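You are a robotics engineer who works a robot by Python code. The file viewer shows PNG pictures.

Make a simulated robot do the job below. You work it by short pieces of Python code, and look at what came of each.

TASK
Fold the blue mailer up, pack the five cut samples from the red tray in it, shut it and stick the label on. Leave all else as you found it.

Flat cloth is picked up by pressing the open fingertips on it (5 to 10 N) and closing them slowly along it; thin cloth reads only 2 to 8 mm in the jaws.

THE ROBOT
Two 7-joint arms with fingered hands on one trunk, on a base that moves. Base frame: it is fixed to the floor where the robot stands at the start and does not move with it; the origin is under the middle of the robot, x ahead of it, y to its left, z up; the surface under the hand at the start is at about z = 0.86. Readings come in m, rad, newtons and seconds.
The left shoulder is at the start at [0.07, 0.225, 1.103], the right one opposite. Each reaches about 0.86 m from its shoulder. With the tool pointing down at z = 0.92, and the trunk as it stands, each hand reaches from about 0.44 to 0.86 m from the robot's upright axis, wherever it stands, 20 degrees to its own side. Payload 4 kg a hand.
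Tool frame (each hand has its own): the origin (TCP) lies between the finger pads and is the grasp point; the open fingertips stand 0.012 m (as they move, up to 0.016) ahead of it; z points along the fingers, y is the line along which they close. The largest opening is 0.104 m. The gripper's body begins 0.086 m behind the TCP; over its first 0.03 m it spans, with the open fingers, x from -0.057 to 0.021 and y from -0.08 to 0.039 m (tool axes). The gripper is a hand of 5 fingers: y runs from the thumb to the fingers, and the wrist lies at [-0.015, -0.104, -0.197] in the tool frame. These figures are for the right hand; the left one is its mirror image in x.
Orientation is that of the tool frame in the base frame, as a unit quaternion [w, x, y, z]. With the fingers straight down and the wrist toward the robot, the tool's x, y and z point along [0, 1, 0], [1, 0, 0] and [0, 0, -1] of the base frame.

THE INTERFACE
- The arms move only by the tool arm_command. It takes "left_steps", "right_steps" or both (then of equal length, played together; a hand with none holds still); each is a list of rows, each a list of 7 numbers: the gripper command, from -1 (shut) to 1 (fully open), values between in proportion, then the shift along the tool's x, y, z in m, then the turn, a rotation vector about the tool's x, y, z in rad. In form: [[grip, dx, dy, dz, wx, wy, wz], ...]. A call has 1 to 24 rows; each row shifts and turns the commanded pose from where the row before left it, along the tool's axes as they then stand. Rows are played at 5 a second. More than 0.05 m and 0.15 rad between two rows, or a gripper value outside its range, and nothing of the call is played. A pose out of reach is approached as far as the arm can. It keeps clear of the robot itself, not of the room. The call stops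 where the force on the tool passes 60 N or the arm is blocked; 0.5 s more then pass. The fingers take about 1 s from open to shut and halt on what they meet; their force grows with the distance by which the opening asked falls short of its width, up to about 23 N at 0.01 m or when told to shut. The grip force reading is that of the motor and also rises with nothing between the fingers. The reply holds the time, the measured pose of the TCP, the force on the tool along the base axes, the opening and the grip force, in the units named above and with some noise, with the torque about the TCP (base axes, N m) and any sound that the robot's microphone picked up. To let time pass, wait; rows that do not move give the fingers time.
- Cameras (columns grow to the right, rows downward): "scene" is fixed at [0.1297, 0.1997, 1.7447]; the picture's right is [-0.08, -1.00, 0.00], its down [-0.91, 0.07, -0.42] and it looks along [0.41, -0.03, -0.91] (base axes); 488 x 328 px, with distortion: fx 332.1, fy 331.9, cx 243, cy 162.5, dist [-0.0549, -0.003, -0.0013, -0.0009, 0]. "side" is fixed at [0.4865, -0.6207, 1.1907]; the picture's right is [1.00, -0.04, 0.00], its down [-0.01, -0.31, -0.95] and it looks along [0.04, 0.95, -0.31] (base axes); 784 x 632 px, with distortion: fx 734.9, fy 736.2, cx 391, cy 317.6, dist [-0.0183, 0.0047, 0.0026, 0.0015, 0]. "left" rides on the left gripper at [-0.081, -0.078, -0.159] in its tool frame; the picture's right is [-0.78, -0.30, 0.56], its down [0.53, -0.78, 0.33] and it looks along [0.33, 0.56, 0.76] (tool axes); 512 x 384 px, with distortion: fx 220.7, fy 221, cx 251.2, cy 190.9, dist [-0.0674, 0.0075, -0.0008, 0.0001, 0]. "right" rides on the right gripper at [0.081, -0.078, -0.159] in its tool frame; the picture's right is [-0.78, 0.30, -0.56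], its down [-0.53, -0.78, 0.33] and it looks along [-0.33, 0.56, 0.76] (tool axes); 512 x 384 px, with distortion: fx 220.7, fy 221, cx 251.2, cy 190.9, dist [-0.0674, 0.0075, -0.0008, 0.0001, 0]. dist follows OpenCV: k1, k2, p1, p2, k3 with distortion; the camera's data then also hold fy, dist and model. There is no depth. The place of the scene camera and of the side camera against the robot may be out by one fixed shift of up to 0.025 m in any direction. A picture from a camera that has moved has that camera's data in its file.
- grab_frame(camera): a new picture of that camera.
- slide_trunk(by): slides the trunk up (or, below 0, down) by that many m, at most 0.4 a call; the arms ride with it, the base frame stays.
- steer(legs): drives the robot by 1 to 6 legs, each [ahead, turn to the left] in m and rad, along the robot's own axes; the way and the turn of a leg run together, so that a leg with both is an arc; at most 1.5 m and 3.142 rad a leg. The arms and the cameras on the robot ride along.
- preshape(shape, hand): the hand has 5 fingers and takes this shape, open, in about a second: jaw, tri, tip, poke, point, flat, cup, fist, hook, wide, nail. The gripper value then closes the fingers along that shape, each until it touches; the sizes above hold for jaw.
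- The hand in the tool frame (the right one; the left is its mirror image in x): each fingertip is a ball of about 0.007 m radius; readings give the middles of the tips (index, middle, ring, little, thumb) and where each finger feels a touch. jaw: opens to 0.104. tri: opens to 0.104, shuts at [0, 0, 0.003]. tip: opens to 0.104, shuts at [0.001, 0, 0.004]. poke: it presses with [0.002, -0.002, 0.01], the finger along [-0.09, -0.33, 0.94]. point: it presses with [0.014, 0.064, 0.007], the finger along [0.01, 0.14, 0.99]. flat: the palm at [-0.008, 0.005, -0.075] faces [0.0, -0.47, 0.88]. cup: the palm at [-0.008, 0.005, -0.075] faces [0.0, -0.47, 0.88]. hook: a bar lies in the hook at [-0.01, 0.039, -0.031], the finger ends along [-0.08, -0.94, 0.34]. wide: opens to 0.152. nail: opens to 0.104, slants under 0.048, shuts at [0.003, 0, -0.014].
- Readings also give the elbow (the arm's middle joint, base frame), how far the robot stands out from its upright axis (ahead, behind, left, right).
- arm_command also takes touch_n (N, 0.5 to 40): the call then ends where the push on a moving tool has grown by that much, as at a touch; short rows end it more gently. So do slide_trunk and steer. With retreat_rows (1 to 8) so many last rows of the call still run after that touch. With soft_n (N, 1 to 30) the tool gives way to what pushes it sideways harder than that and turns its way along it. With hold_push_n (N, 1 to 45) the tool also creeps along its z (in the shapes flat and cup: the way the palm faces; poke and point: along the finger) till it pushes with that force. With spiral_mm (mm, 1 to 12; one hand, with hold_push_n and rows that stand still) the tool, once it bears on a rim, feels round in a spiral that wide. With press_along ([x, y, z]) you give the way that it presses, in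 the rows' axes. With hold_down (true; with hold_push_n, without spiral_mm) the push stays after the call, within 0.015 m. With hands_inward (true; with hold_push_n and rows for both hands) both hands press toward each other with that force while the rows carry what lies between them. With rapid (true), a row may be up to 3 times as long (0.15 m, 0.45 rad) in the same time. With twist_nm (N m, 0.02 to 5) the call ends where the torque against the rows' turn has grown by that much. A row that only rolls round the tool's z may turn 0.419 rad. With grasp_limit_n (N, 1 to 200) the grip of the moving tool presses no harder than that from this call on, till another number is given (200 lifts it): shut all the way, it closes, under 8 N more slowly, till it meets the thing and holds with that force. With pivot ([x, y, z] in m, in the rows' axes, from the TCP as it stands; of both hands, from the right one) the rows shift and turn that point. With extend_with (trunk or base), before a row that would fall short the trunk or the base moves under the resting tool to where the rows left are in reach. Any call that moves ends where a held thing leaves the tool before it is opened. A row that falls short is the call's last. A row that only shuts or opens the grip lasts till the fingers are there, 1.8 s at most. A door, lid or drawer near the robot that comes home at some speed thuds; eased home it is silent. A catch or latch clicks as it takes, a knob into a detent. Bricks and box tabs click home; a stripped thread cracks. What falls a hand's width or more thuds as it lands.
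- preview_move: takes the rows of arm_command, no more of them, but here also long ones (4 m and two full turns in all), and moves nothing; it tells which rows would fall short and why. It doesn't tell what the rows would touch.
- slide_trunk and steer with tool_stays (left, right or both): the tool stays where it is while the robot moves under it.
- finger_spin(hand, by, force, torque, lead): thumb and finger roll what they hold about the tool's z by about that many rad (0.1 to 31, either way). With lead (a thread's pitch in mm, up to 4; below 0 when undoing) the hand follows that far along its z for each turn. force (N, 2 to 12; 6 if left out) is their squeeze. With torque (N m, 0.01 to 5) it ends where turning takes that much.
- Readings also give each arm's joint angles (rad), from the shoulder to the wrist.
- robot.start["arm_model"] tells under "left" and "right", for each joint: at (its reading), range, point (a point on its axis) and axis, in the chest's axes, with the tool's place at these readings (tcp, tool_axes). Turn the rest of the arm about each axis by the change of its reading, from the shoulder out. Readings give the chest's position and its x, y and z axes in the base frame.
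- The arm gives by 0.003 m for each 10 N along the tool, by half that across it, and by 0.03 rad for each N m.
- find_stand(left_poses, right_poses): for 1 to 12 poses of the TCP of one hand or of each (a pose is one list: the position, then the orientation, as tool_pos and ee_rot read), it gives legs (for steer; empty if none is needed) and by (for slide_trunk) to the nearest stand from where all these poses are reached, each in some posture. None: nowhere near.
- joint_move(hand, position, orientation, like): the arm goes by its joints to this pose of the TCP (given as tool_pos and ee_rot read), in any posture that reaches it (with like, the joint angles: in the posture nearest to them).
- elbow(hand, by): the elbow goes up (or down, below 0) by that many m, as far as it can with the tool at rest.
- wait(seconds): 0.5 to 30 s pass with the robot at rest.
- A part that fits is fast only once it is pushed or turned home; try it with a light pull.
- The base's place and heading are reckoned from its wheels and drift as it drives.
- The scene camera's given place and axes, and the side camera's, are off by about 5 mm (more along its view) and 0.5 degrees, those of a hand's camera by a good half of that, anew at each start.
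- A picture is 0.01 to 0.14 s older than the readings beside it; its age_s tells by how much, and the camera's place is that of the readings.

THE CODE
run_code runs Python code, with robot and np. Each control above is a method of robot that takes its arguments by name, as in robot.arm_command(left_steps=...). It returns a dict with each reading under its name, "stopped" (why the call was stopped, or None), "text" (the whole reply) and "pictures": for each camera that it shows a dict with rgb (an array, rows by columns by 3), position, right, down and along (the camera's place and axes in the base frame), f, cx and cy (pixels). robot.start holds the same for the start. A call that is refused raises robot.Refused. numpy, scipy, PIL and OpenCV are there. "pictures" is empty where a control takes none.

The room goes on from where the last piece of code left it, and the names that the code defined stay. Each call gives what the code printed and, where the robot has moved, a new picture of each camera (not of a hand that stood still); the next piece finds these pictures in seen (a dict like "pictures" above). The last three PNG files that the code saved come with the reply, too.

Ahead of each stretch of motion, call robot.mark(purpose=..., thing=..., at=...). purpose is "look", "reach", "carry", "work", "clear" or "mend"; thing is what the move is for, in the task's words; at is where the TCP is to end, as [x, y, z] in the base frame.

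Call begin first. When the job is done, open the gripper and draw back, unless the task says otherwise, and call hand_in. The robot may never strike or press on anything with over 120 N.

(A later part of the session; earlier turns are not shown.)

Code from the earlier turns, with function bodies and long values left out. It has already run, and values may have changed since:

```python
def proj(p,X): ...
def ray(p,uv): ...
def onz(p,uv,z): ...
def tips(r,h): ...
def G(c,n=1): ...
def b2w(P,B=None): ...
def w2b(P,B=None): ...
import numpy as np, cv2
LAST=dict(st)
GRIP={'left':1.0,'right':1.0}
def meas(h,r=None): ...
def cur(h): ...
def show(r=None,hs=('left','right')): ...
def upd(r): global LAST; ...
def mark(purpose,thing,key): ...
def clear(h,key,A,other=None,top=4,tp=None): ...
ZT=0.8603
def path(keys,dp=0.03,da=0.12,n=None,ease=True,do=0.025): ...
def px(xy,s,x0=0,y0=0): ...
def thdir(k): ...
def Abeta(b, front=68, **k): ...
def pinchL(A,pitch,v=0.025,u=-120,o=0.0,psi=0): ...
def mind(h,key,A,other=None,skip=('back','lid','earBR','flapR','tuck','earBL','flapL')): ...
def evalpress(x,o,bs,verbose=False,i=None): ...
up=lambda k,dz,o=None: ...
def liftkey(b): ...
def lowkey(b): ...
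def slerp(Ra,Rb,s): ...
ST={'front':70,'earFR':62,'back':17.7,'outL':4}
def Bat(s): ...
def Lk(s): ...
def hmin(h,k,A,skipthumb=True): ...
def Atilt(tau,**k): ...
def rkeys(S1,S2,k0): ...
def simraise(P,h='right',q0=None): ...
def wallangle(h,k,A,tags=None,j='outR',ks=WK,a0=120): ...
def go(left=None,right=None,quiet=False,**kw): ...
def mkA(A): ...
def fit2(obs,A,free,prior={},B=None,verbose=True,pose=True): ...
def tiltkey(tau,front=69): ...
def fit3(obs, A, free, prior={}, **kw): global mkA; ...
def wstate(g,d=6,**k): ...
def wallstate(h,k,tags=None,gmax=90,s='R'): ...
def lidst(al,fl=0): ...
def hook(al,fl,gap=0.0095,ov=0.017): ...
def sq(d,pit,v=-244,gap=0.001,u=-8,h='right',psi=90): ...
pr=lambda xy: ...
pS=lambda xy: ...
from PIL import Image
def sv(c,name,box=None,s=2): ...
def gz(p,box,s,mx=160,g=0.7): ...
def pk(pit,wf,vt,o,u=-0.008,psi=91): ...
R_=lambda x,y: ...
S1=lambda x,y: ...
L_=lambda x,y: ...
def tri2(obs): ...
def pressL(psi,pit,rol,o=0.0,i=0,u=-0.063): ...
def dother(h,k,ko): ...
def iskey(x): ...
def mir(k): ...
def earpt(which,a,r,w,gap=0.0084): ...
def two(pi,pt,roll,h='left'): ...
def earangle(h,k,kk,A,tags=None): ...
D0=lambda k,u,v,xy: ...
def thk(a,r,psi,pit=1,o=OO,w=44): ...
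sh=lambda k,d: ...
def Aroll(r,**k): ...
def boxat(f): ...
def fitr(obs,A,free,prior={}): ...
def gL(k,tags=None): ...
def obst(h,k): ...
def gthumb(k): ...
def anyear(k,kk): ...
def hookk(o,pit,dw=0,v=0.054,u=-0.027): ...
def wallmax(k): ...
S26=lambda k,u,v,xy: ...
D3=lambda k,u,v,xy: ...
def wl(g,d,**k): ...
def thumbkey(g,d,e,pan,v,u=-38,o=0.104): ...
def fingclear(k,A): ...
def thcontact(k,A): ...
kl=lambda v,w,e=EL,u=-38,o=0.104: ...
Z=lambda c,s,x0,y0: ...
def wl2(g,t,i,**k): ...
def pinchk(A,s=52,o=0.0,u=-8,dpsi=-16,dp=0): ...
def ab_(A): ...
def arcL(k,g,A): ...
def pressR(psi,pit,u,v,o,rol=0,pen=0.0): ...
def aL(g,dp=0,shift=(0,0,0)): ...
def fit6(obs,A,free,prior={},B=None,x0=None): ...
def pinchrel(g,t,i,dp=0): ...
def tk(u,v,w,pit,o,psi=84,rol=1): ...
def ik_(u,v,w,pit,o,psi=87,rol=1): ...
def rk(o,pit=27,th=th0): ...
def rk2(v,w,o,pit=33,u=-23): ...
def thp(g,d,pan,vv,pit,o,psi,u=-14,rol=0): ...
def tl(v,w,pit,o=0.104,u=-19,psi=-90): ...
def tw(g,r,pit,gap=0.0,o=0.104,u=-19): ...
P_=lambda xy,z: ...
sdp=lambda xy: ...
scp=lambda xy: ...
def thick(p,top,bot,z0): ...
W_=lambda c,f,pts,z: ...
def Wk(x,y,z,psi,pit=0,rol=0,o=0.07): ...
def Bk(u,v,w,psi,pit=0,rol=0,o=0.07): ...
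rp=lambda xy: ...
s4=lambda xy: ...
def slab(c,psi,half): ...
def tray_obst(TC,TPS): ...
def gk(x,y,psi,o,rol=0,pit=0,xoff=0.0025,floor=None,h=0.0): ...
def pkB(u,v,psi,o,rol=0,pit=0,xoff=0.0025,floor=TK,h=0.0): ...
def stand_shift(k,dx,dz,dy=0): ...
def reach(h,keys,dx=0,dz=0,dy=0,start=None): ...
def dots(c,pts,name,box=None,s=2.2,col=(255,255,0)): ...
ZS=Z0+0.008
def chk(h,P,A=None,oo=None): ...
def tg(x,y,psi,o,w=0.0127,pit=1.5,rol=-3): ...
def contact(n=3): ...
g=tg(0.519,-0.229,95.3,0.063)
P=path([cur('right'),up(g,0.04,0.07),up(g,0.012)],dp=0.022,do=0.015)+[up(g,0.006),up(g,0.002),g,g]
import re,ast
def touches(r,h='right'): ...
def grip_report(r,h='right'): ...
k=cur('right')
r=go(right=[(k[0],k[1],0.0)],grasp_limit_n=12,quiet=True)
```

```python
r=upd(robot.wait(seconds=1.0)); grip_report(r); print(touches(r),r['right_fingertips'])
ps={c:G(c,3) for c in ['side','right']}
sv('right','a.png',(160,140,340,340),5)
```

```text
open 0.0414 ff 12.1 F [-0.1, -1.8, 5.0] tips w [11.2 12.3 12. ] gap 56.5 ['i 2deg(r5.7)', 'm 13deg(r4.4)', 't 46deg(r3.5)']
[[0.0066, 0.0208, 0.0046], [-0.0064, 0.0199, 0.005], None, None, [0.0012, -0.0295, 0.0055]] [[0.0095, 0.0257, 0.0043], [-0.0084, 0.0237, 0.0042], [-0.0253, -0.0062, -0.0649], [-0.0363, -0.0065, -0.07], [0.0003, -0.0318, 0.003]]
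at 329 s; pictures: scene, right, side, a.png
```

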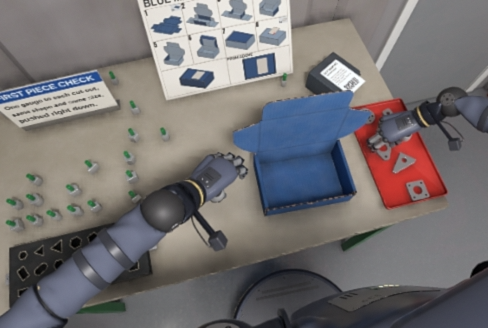

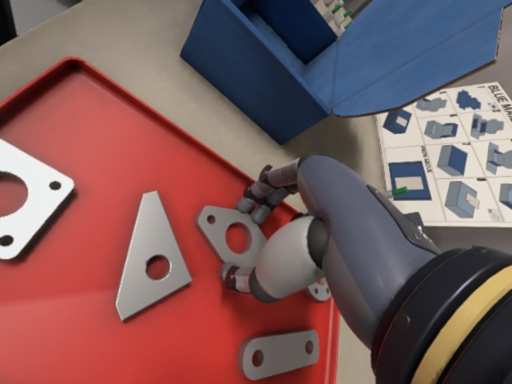

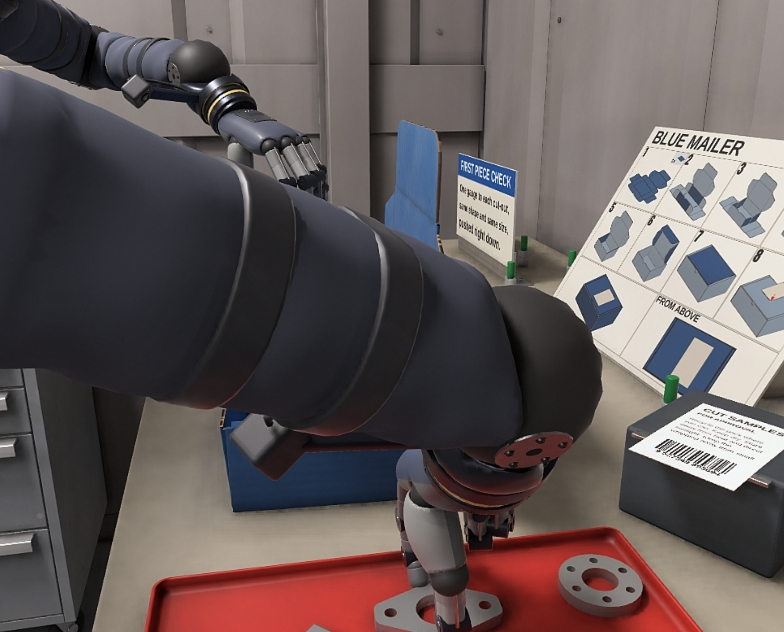

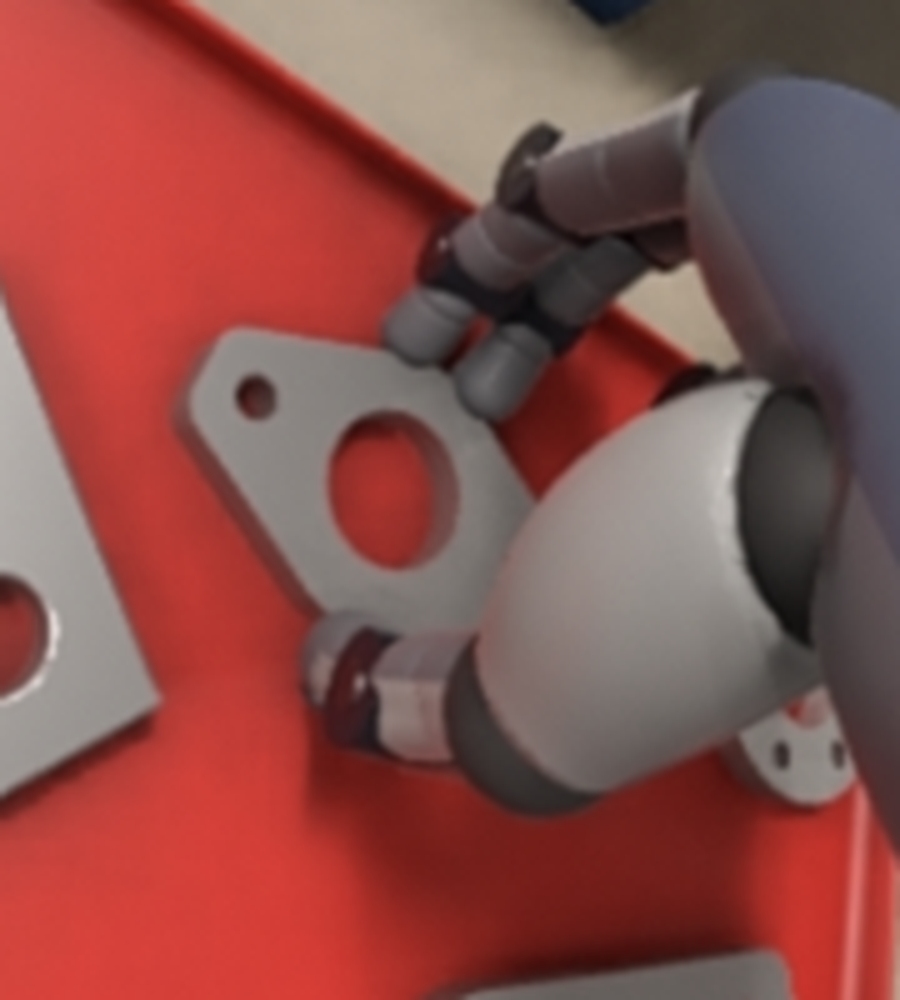

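```python
k0=cur('right')
robot.mark(purpose='carry',thing='cut sample: oval flange',at=[float(x) for x in b2w([-0.012,0.035,0.015])])
r=go(right=[up(k0,0.004),up(k0,0.009),up(k0,0.015)],quiet=True); print(r['stopped']); grip_report(r)
p1=G('right',3)
r=upd(robot.wait(seconds=0.8)); grip_report(r); print([l for l in r['text'].split('\n') if 'mean' in l])
p2=G('right',3)
b=(190,190,290,300)
Image.fromarray(np.hstack([gz(ps['right'],b,4,255,1),gz(p1,b,4,255,1),gz(p2,b,4,255,1)])).save('a.png')
```

```text
None
open 0.0313 ff 7.6 F [-0.1, -0.4, 0.2] tips w [24.3 26.2 25.9] gap 42.8 []
open 0.0057 ff 0.0 F [-0.9, 0.1, 0.5] tips w [24.7 25.3 25.2] gap 21.8 []
['left_mean force: [-0.06, -0.22, 0.29]', 'right_mean force: [0.54, -0.03, 0.29]']
at 331 s; pictures: scene, right, side, a.png
```

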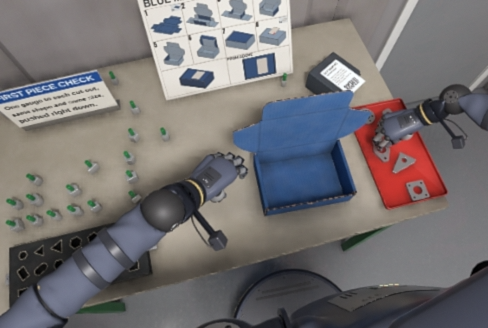

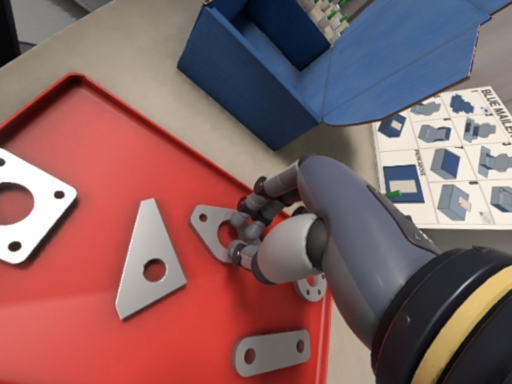

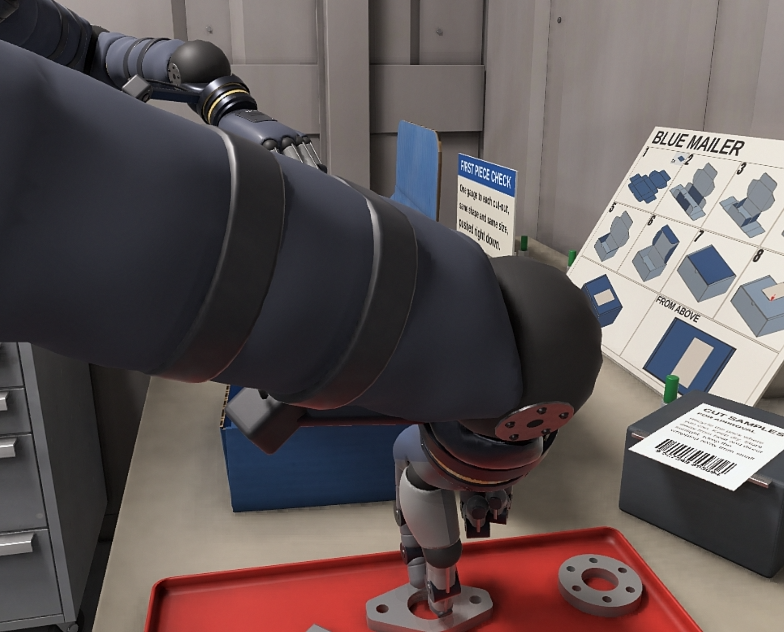

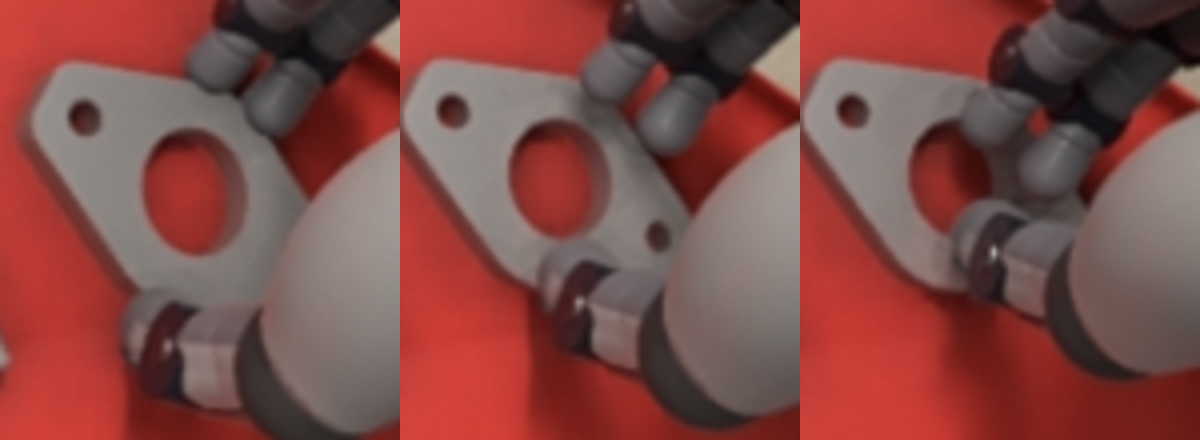

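```python
k=cur('right')
ov=W_('right',lambda xy:np.array(xy,float),[(203,217.5)],ZS); ps['right']=G('right',3); ps['side']=G('side',3)
sv_=W_('side',lambda xy:np.array(xy,float),[(383,608),(477,600)],ZS); print(sv_,sv_.mean(0))
kh=Wk(0.513,-0.248,ZT+0.05,95,0,0,0.006)
robot.mark(purpose='mend',thing='cut sample: oval flange',at=[0.513,-0.248,0.868])
r=go(right=path([(k[0],k[1],0.006),kh],n=2,ease=False),grasp_limit_n=200,quiet=True)
r=upd(robot.preshape(shape='nail',hand='right')); GRIP['right']=1.0; show(r,['right']); print(r['right_fingertips'])
ps={c:G(c,3) for c in ['side','right']}
sv('right','a.png',(120,120,360,360),4); sv('side','b.png',(300,380,620,632),3.5)
```

```text
[[ 0.4869 -0.2295  0.8721]
 [ 0.5472 -0.2246  0.8721]] [ 0.5171 -0.2271  0.8721]
t 332.5 stopped: None
right tcp [  48.5 -278.7   51.9] err [-0.5 -0.6  1.9] rot err 0.006 F [ 0.1  0.3 -0.2] open 0.0933 ff 0.1 
    thumb [  47.4 -336.2   49.8] index [  47.2 -222.2   49.1] q [ 1.2   1.1  -1.6   1.49  2.12 -1.01 -1.45] elbow [ 0.28 -0.48  1.22]
   | stops so far: 1, the hardest at 60 N
[[0.0018, 0.0565, 0.0027], [-0.0095, -0.0043, -0.0458], [-0.0247, -0.0068, -0.0562], [-0.0362, -0.0081, -0.0622], [0.0005, -0.0575, 0.0022]]
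at 333 s; pictures: scene, right, side, a.png, b.png
```

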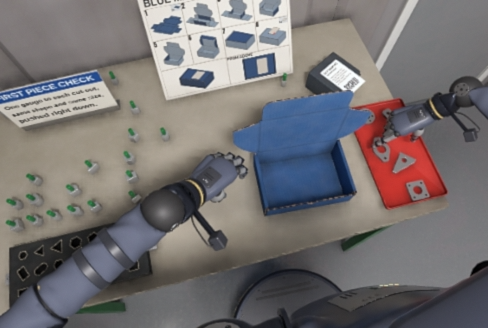

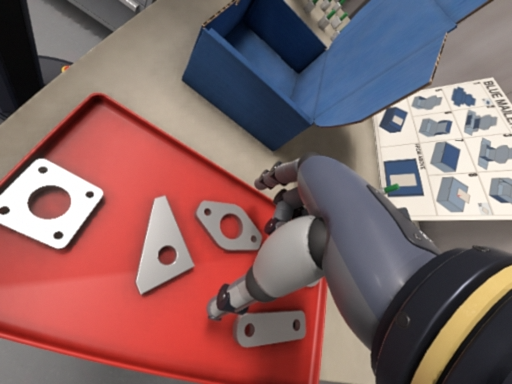

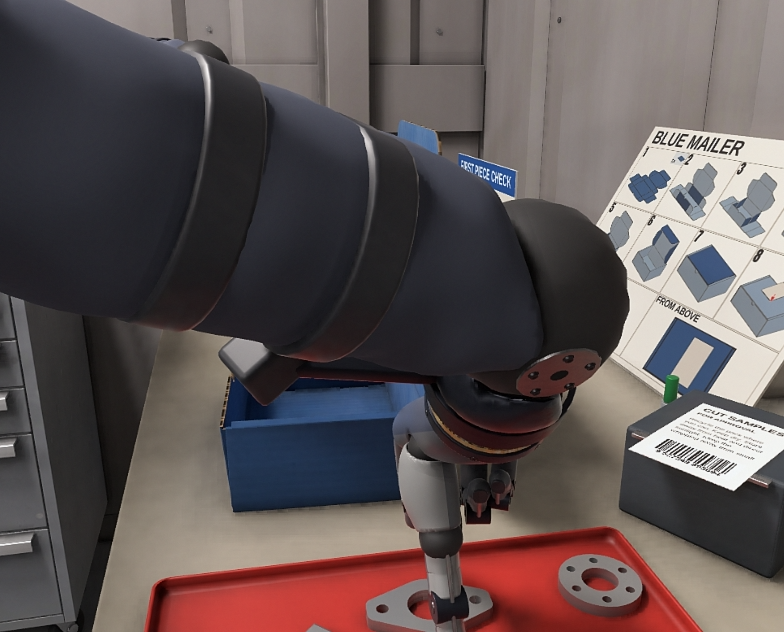

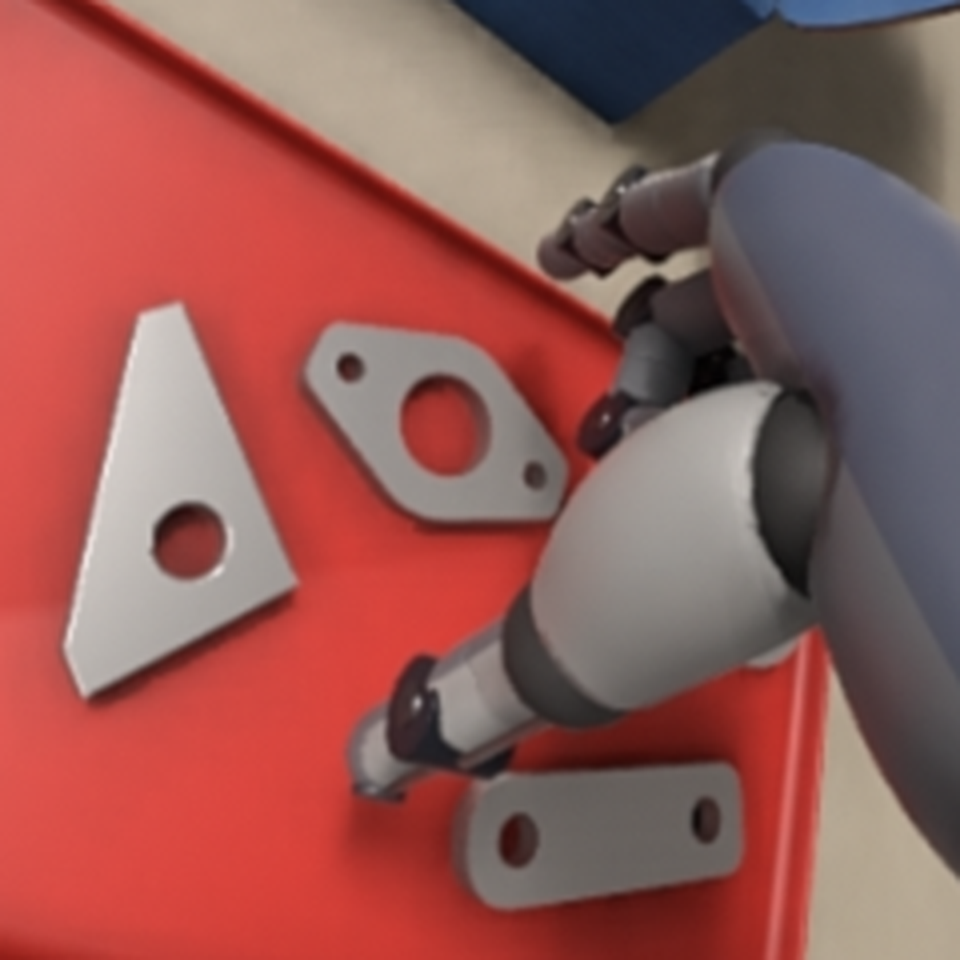

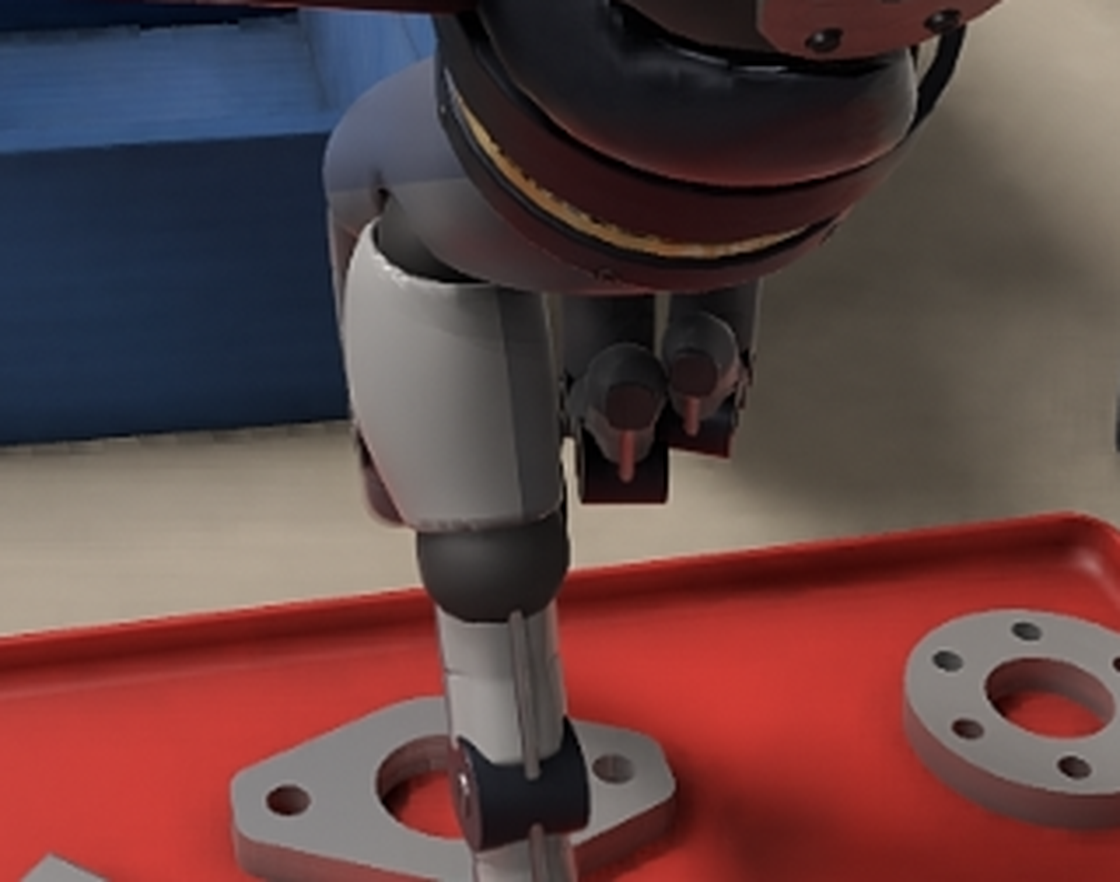

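```python
rq=lambda xy:px(xy,4,120,120)
ov=W_('right',rq,[(349,366),(534,475),(445,425)],ZS); print(ov,np.degrees(np.arctan2(*(ov[1]-ov[0])[[1,0]])))
k=cur('right')
kh=Wk(0.5162,-0.248,ZT+0.022,95,0,0,0.022)
P=path([k,up(kh,0.018,0.05),kh],n=6)+[kh]
r=go(right=P); print(r['right_fingertips']); print(np.round(tips(r,'right')[[0,4]],4))
ps={c:G(c,3) for c in ['side','right','left']}
sv('right','a.png',(170,160,330,320),6); sv('side','b.png',(340,460,560,632),5)
```

```text
[[ 0.4819 -0.2295  0.8721]
 [ 0.5416 -0.224   0.8721]
 [ 0.5118 -0.2273  0.8721]] 5.263647574770595
t 336.8 stopped: None
right tcp [  51.9 -278.5   24. ] err [-0.2  0.   2. ] rot err 0.006 F [-0.7 -0.1 -0.5] open 0.0243 ff 9.5 
    thumb [  49.6 -297.7   39.4] index [  49.9 -261.1   37.7] q [ 1.16  1.06 -1.62  1.42  2.14 -0.98 -1.52] elbow [ 0.28 -0.47  1.21]
   | right joints allow a turn about the tool's z of: [0.698, -2.094]
   | stops so far: 1, the hardest at 60 N
[[0.0021, 0.0173, -0.0138], [-0.0089, -0.0046, -0.0474], [-0.0246, -0.0067, -0.0548], [-0.0362, -0.0081, -0.0622], [0.002, -0.0193, -0.0154]]
[[ 0.5123 -0.2309  0.898 ]
 [ 0.5156 -0.2674  0.8997]]
at 337 s; pictures: scene, right, side, a.png, b.png
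```

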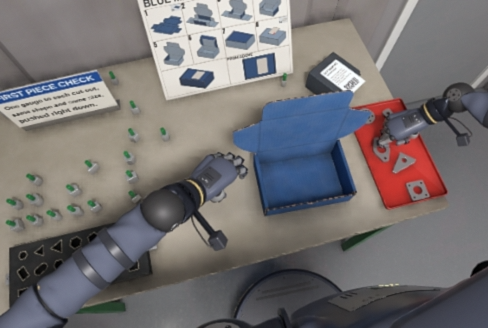

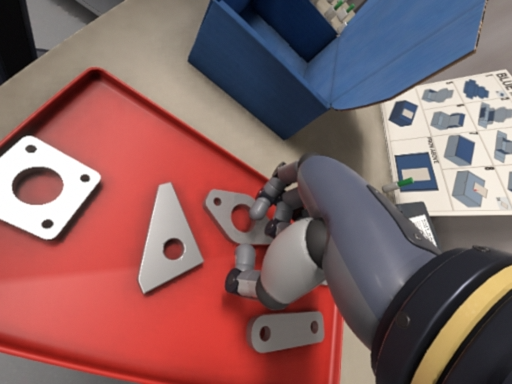

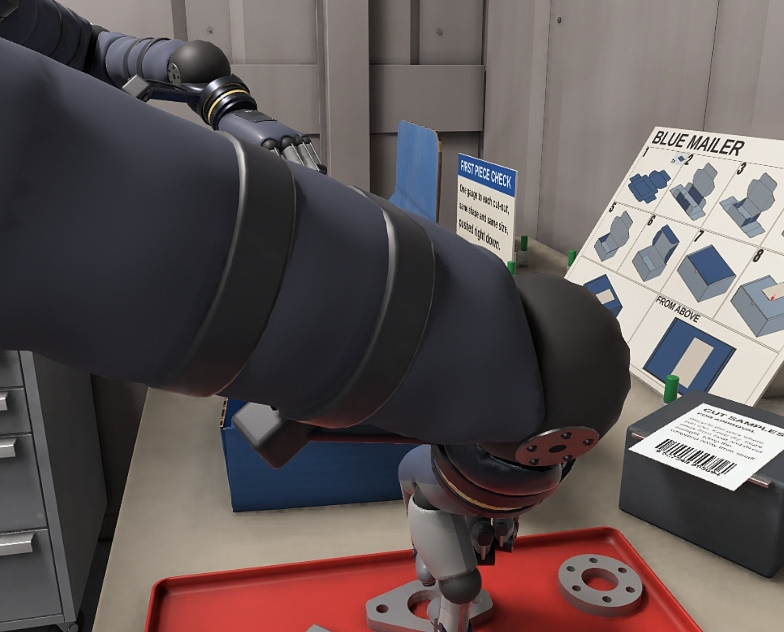

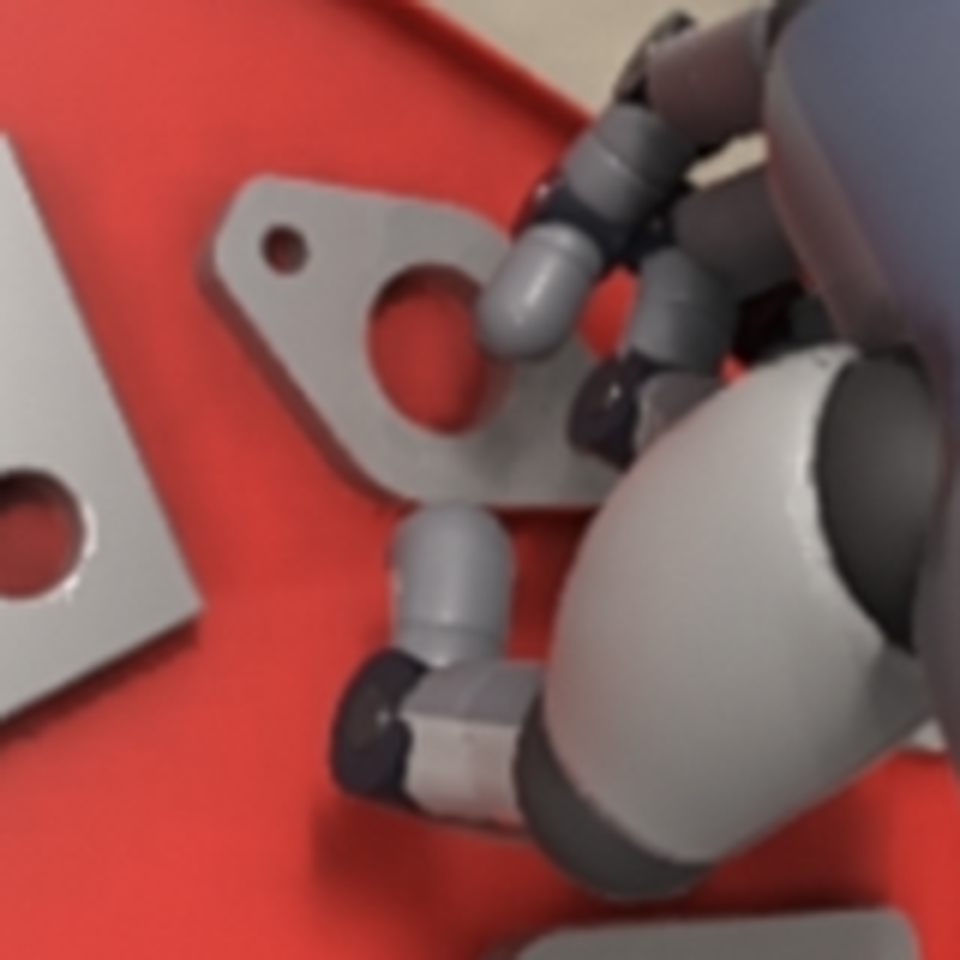

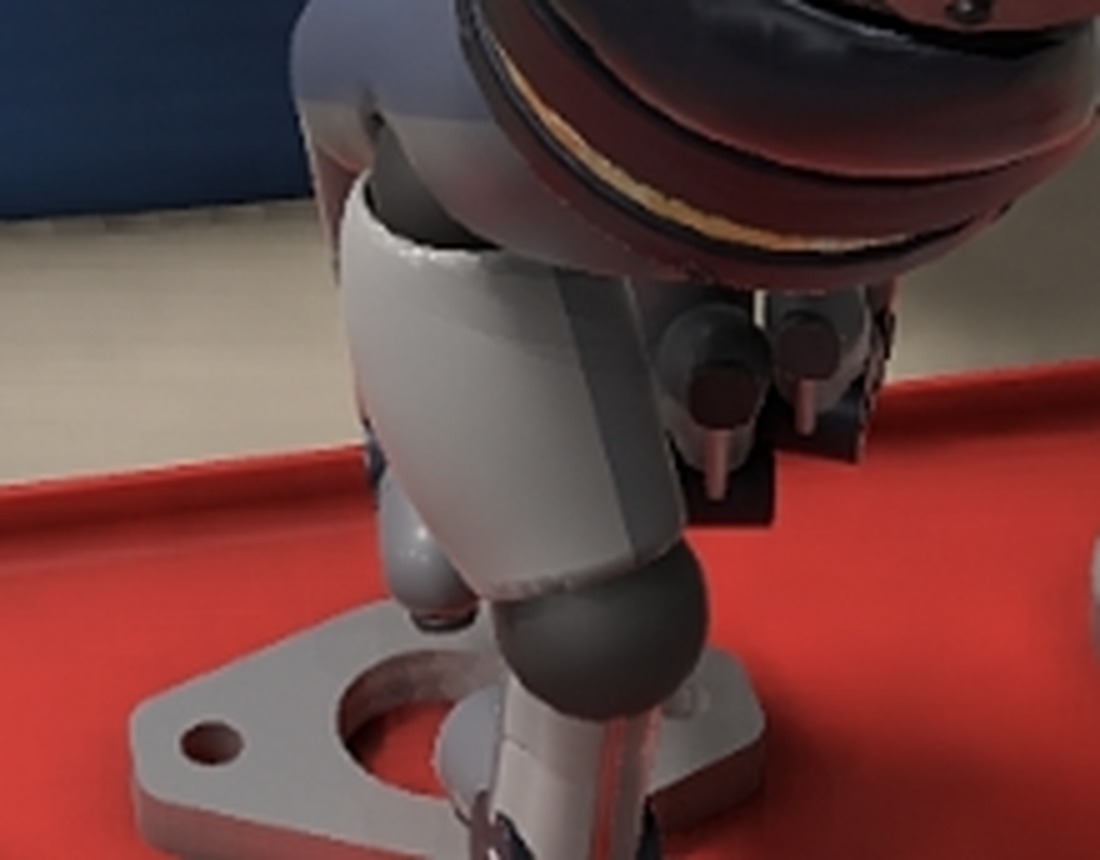

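```python
pT,RT=meas('right'); p=ps['right']
def onx(xy,x=0.002):
    d=RT.T@ray(p,np.array([px(xy,6,170,160)]))[0]; o=RT.T@(p['position']-pT); return np.round((o+d*(x-o[0])/d[0])*1e3,1)
for nm,xy in [('index tip',(518,318)),('index base of distal',(555,245)),('DIP',(572,205)),('PIP',(665,75)),('thumb tip',(452,562)),('thumb distal base',(450,655)),('thumb IP',(425,730)),('thumb MCP',(600,790))]: print(nm,onx(xy))
for i in range(3):
    r=upd(robot.wait(seconds=0.5)); print(r['right_fingertips'][0],r['right_fingertips'][4],r['right_opening'])
s5=lambda xy:px(xy,5,340,460)
print('nail edge in side cam: ray', [np.round(onz(ps['side'],np.array([s5((443,628))]),z)[0],4) for z in (0.888,0.890,0.892)], 'tip',np.round(tips(r,'right')[0],4), proj(ps['side'],tips(r,'right')[0]), s5((425,555)))
```

```text
index tip [ 2.  19.1 -9.8]
index base of distal [  2.   30.7 -13.6]
DIP [  2.   37.7 -14.7]
PIP [  2.   55.8 -29.8]
thumb tip [  2.  -19.  -13.8]
thumb distal base [  2.  -31.7 -20.5]
thumb IP [  2.  -40.5 -20.3]
thumb MCP [  2.  -46.8 -54.8]
[0.0031, 0.0182, -0.0123] [0.0018, -0.0185, -0.0155] 0.0216
[0.0031, 0.0182, -0.0123] [0.0018, -0.0185, -0.0155] 0.0212
[0.0031, 0.0182, -0.0123] [0.0018, -0.0185, -0.0155] 0.0212
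nail edge in side cam: ray [array([ 0.5153, -0.2291,  0.888 ]), array([ 0.515 , -0.2317,  0.89  ]), array([ 0.5148, -0.2342,  0.892 ])] tip [ 0.5113 -0.2301  0.8966] [[422.1644 574.7337]] [424.6 570.6]
at 338 s; pictures: scene, right, side
```

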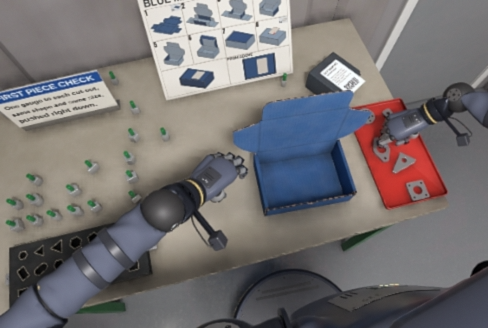

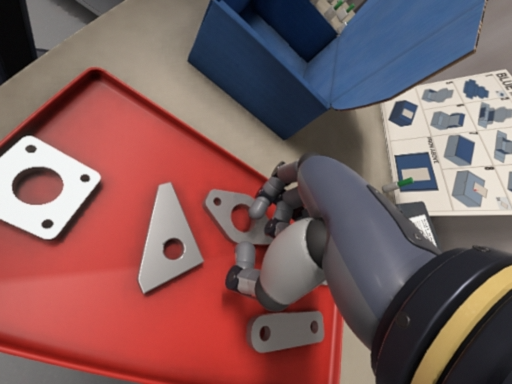

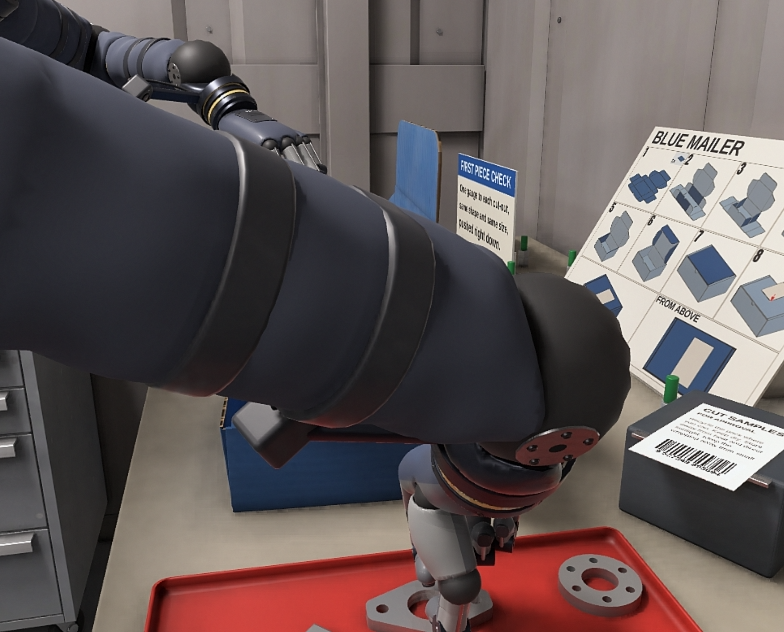

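```python
import inspect
for c in ('right','side','scene'): ps[c]=G(c,4)
sv('right','a.png',None,2.2)
sv('side','b.png',(200,250,784,632),2.2)
sv('scene','c.png',(170,70,420,270),4.5)
```

```text
at 338 s; pictures: a.png, b.png, c.png
```

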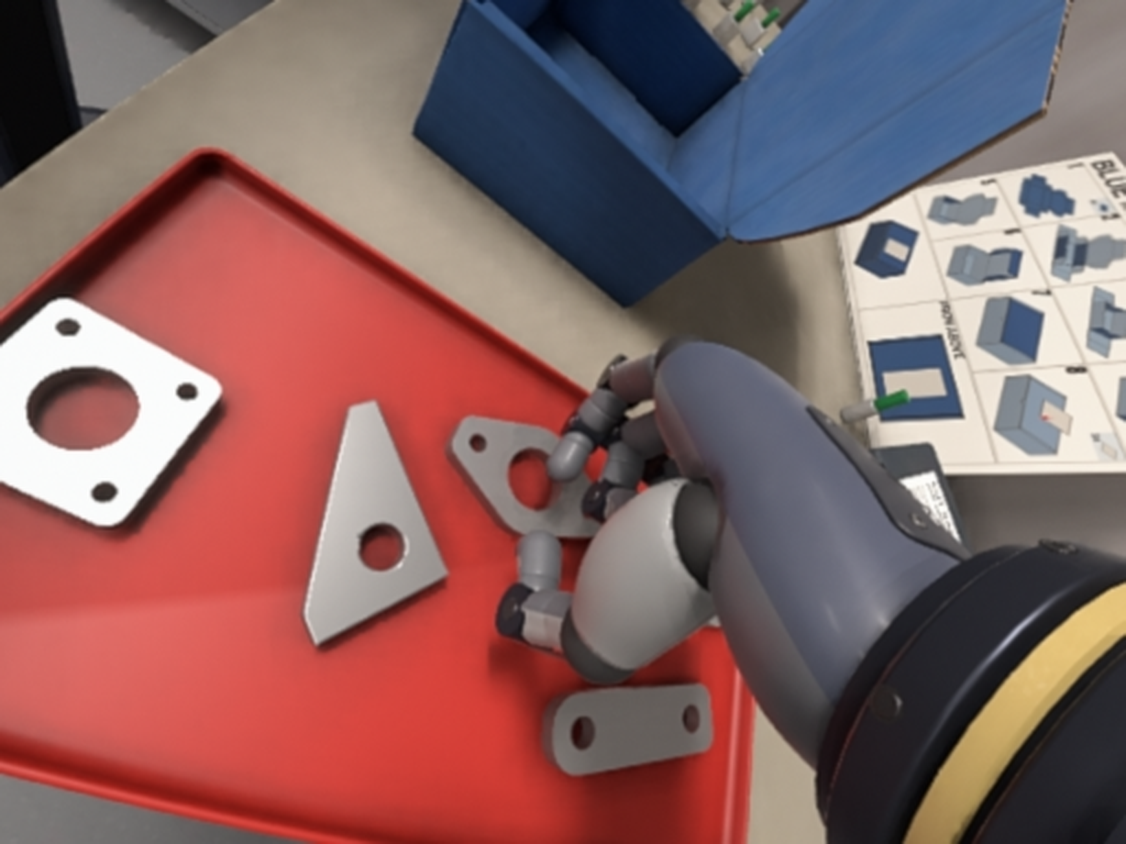

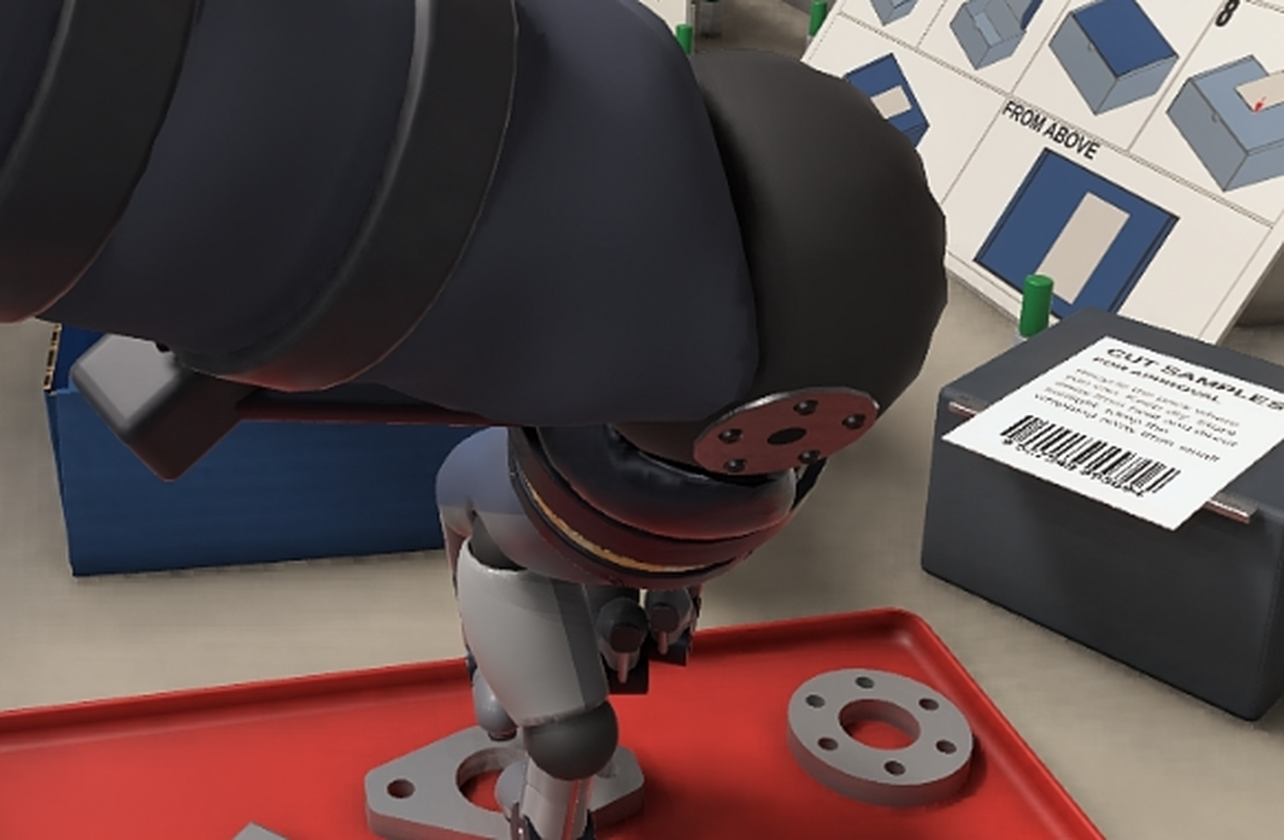

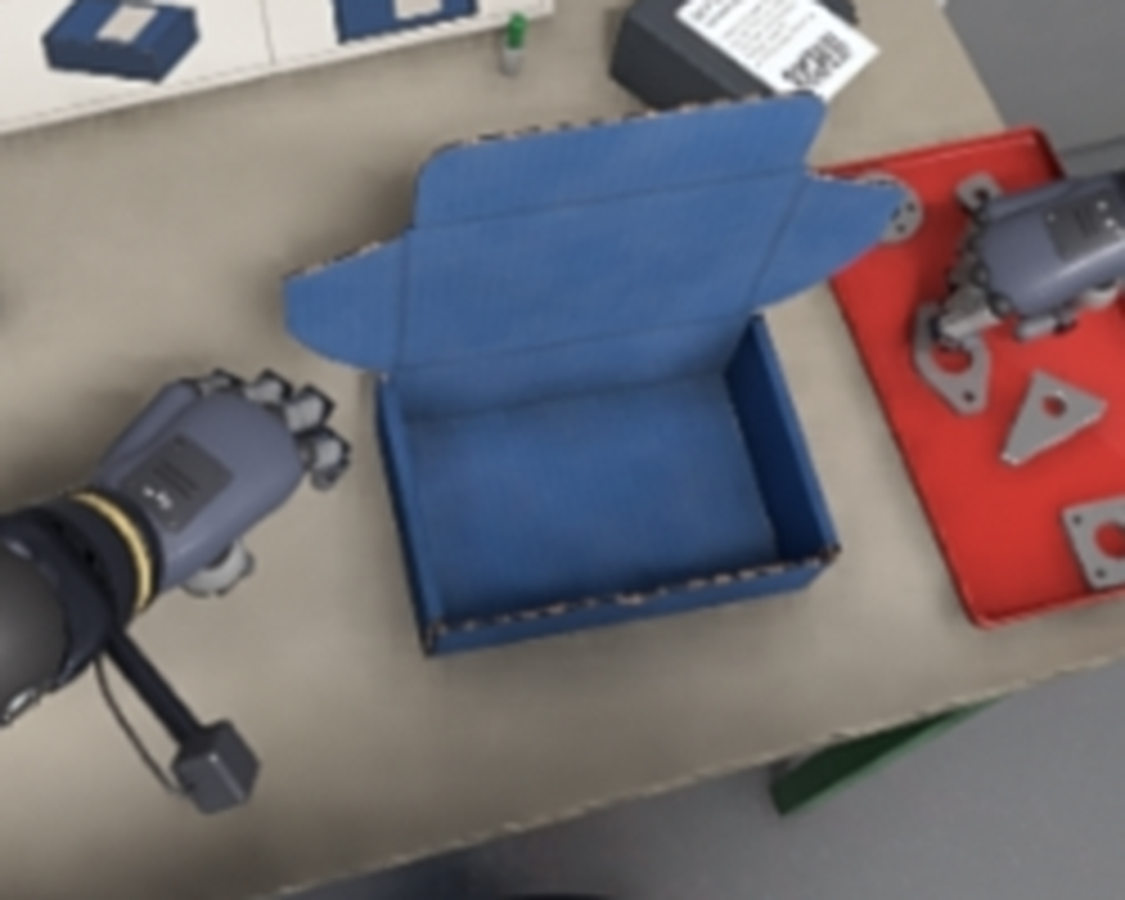

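```python
k=Wk(0.5162,-0.2290,ZT+0.018,95,0,0,0.058)
mark('reach','oval flange sample',k)
r=go(right=path([cur('right'),k],n=3)+[k])
print(r['right_fingertips'])
for c in ('right','side'): ps[c]=G(c,4)
sv('right','a.png',(170,110,370,310),5)
sv('side','b.png',(300,440,600,632),4)
```

```text
t 339.6 stopped: None
right tcp [  52.8 -260.1   19.2] err [-1.2 -0.5  1.2] rot err 0.006 F [ 0.3  0.3 -1.1] open 0.0579 ff 0.0 
    thumb [  52.9 -297.    27.9] index [  53.3 -223.6   25.1] q [ 1.16  1.03 -1.62  1.44  2.12 -0.95 -1.47] elbow [ 0.29 -0.47  1.21]
   | right joints allow a turn about the tool's z of: [0.698, -2.094]
   | stops so far: 1, the hardest at 60 N
[[-0.0002, 0.0365, -0.006], [-0.0088, -0.0036, -0.047], [-0.0246, -0.0067, -0.0548], [-0.0362, -0.0081, -0.0622], [-0.0005, -0.0369, -0.0086]]
at 340 s; pictures: scene, right, side, a.png, b.png
```

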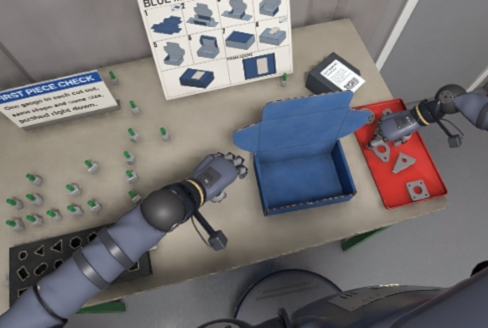

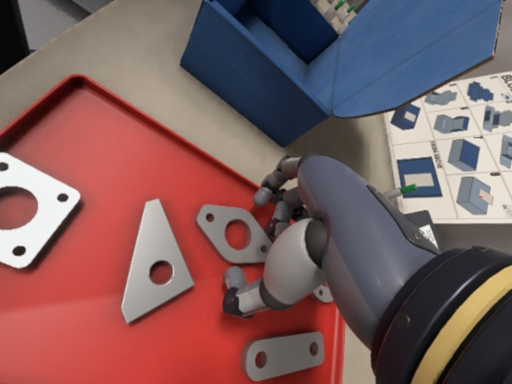

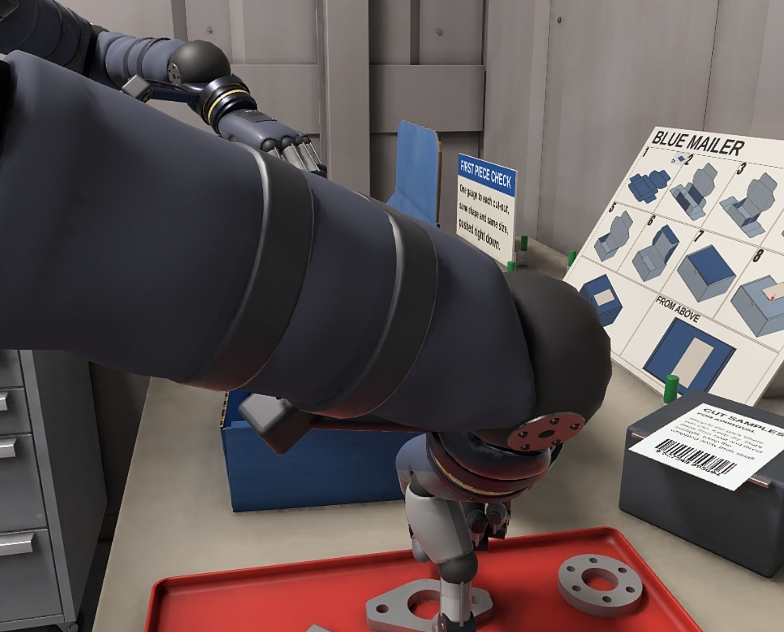

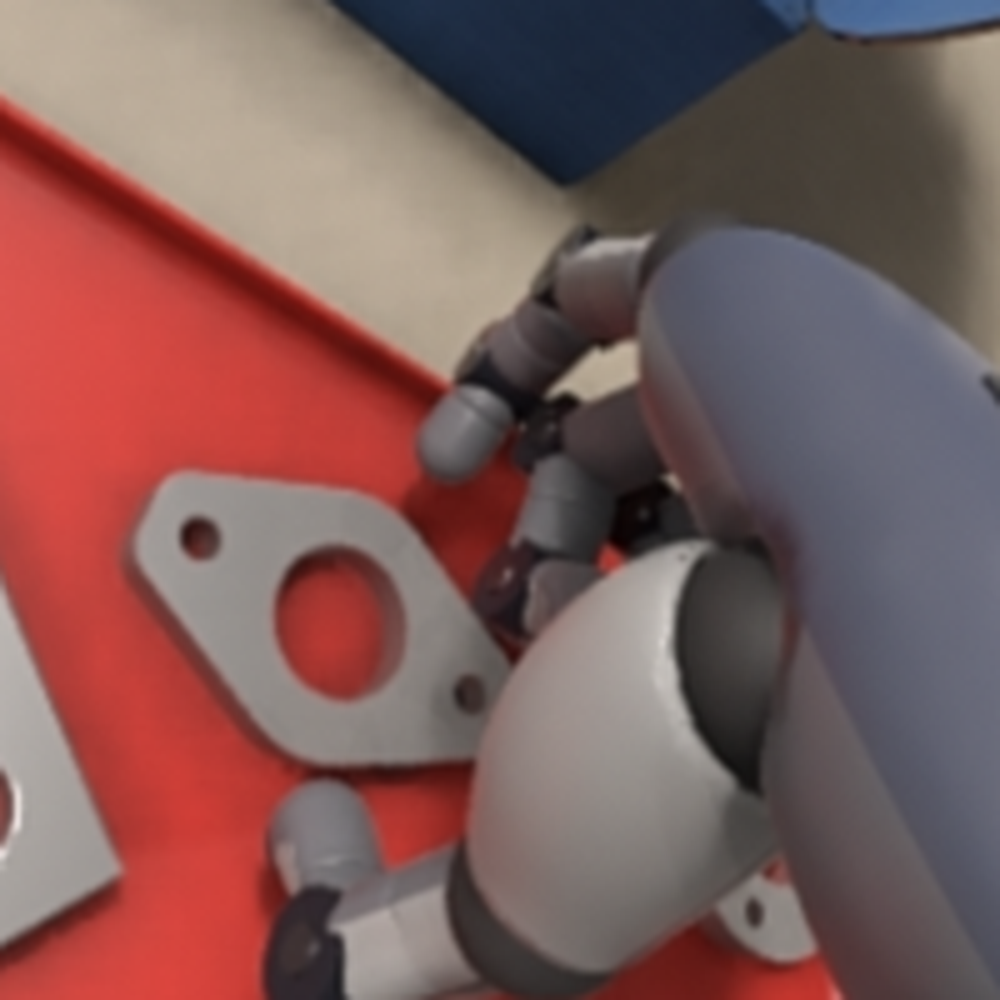

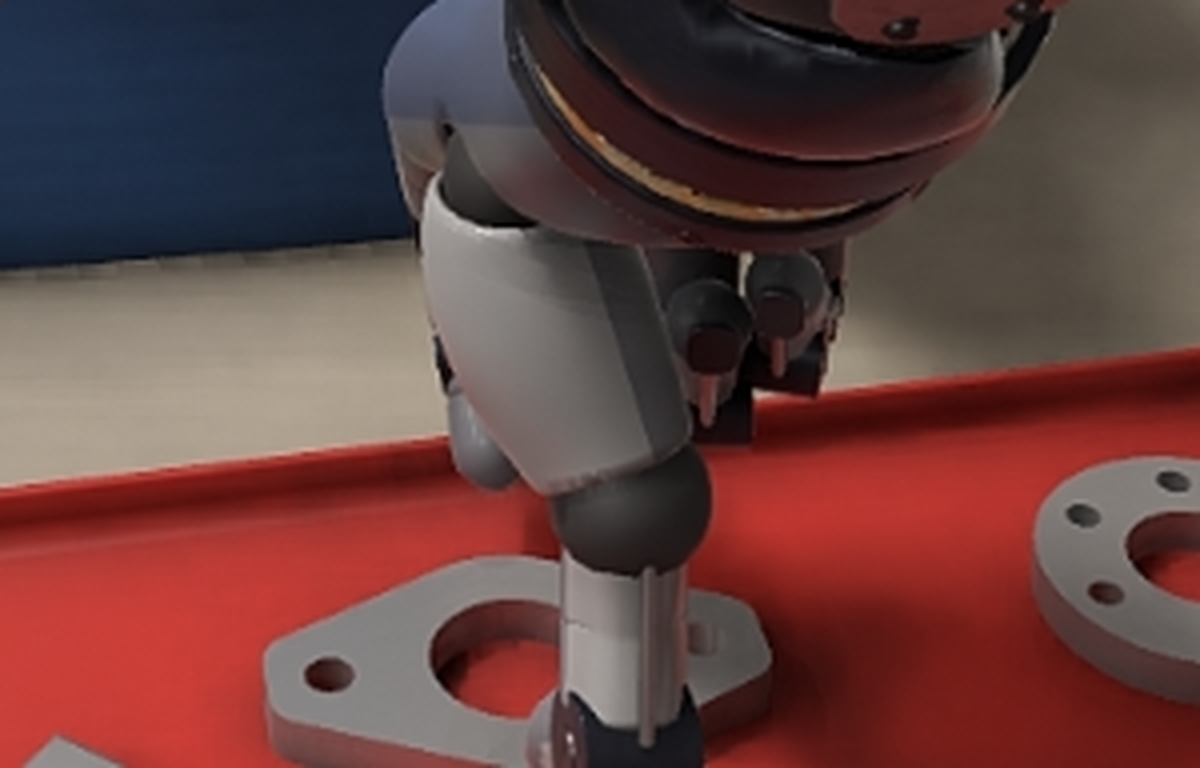

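```python
p,R=meas('right'); c=ps['right']; tp=np.array(LAST['right_fingertips'])
def toolray(u,v):
    o=np.array(c['position']); d=ray(c,u,v) if 'u' in inspect.signature(ray).parameters else ray(c,(u,v))
    return R.T@(o-p),R.T@np.ravel(d)
for nm,(X,Y) in dict(itip=(450,445),idip=(492,385),ipip=(580,275),ttip=(320,822),tip_=(335,945)).items():
    u,v=(X+0.5)/5-0.5+170,(Y+0.5)/5-0.5+110
    try: o,d=toolray(u,v)
    except Exception as e: print(e); break
    for x in (-0.003,0.0,0.003): print(nm,x,np.round((o+d*(x-o[0])/d[0])*1e3,1),end=' | ')
    print()
```

```text
itip -0.003 [-3.  41.4 -0.2] | itip 0.0 [ 0.  37.2 -6. ] | itip 0.003 [  3.   32.9 -11.9] | 
idip -0.003 [-3.  52.4 -8.8] | idip 0.0 [  0.   47.7 -14.4] | idip 0.003 [  3.   43.1 -19.9] | 
ipip -0.003 [ -3.   70.1 -28.5] | ipip 0.0 [  0.   64.9 -33.3] | ipip 0.003 [  3.   59.6 -38. ] | 
ttip -0.003 [ -3.  -32.2   0.8] | ttip 0.0 [  0.  -33.7  -5.1] | ttip 0.003 [  3.  -35.2 -11. ] | 
tip_ -0.003 [ -3.  -50.4 -15.4] | tip_ 0.0 [  0.  -51.2 -20.7] | tip_ 0.003 [  3.  -52.  -25.9] |
at 340 s; pictures: none, as the robot has not moved
```

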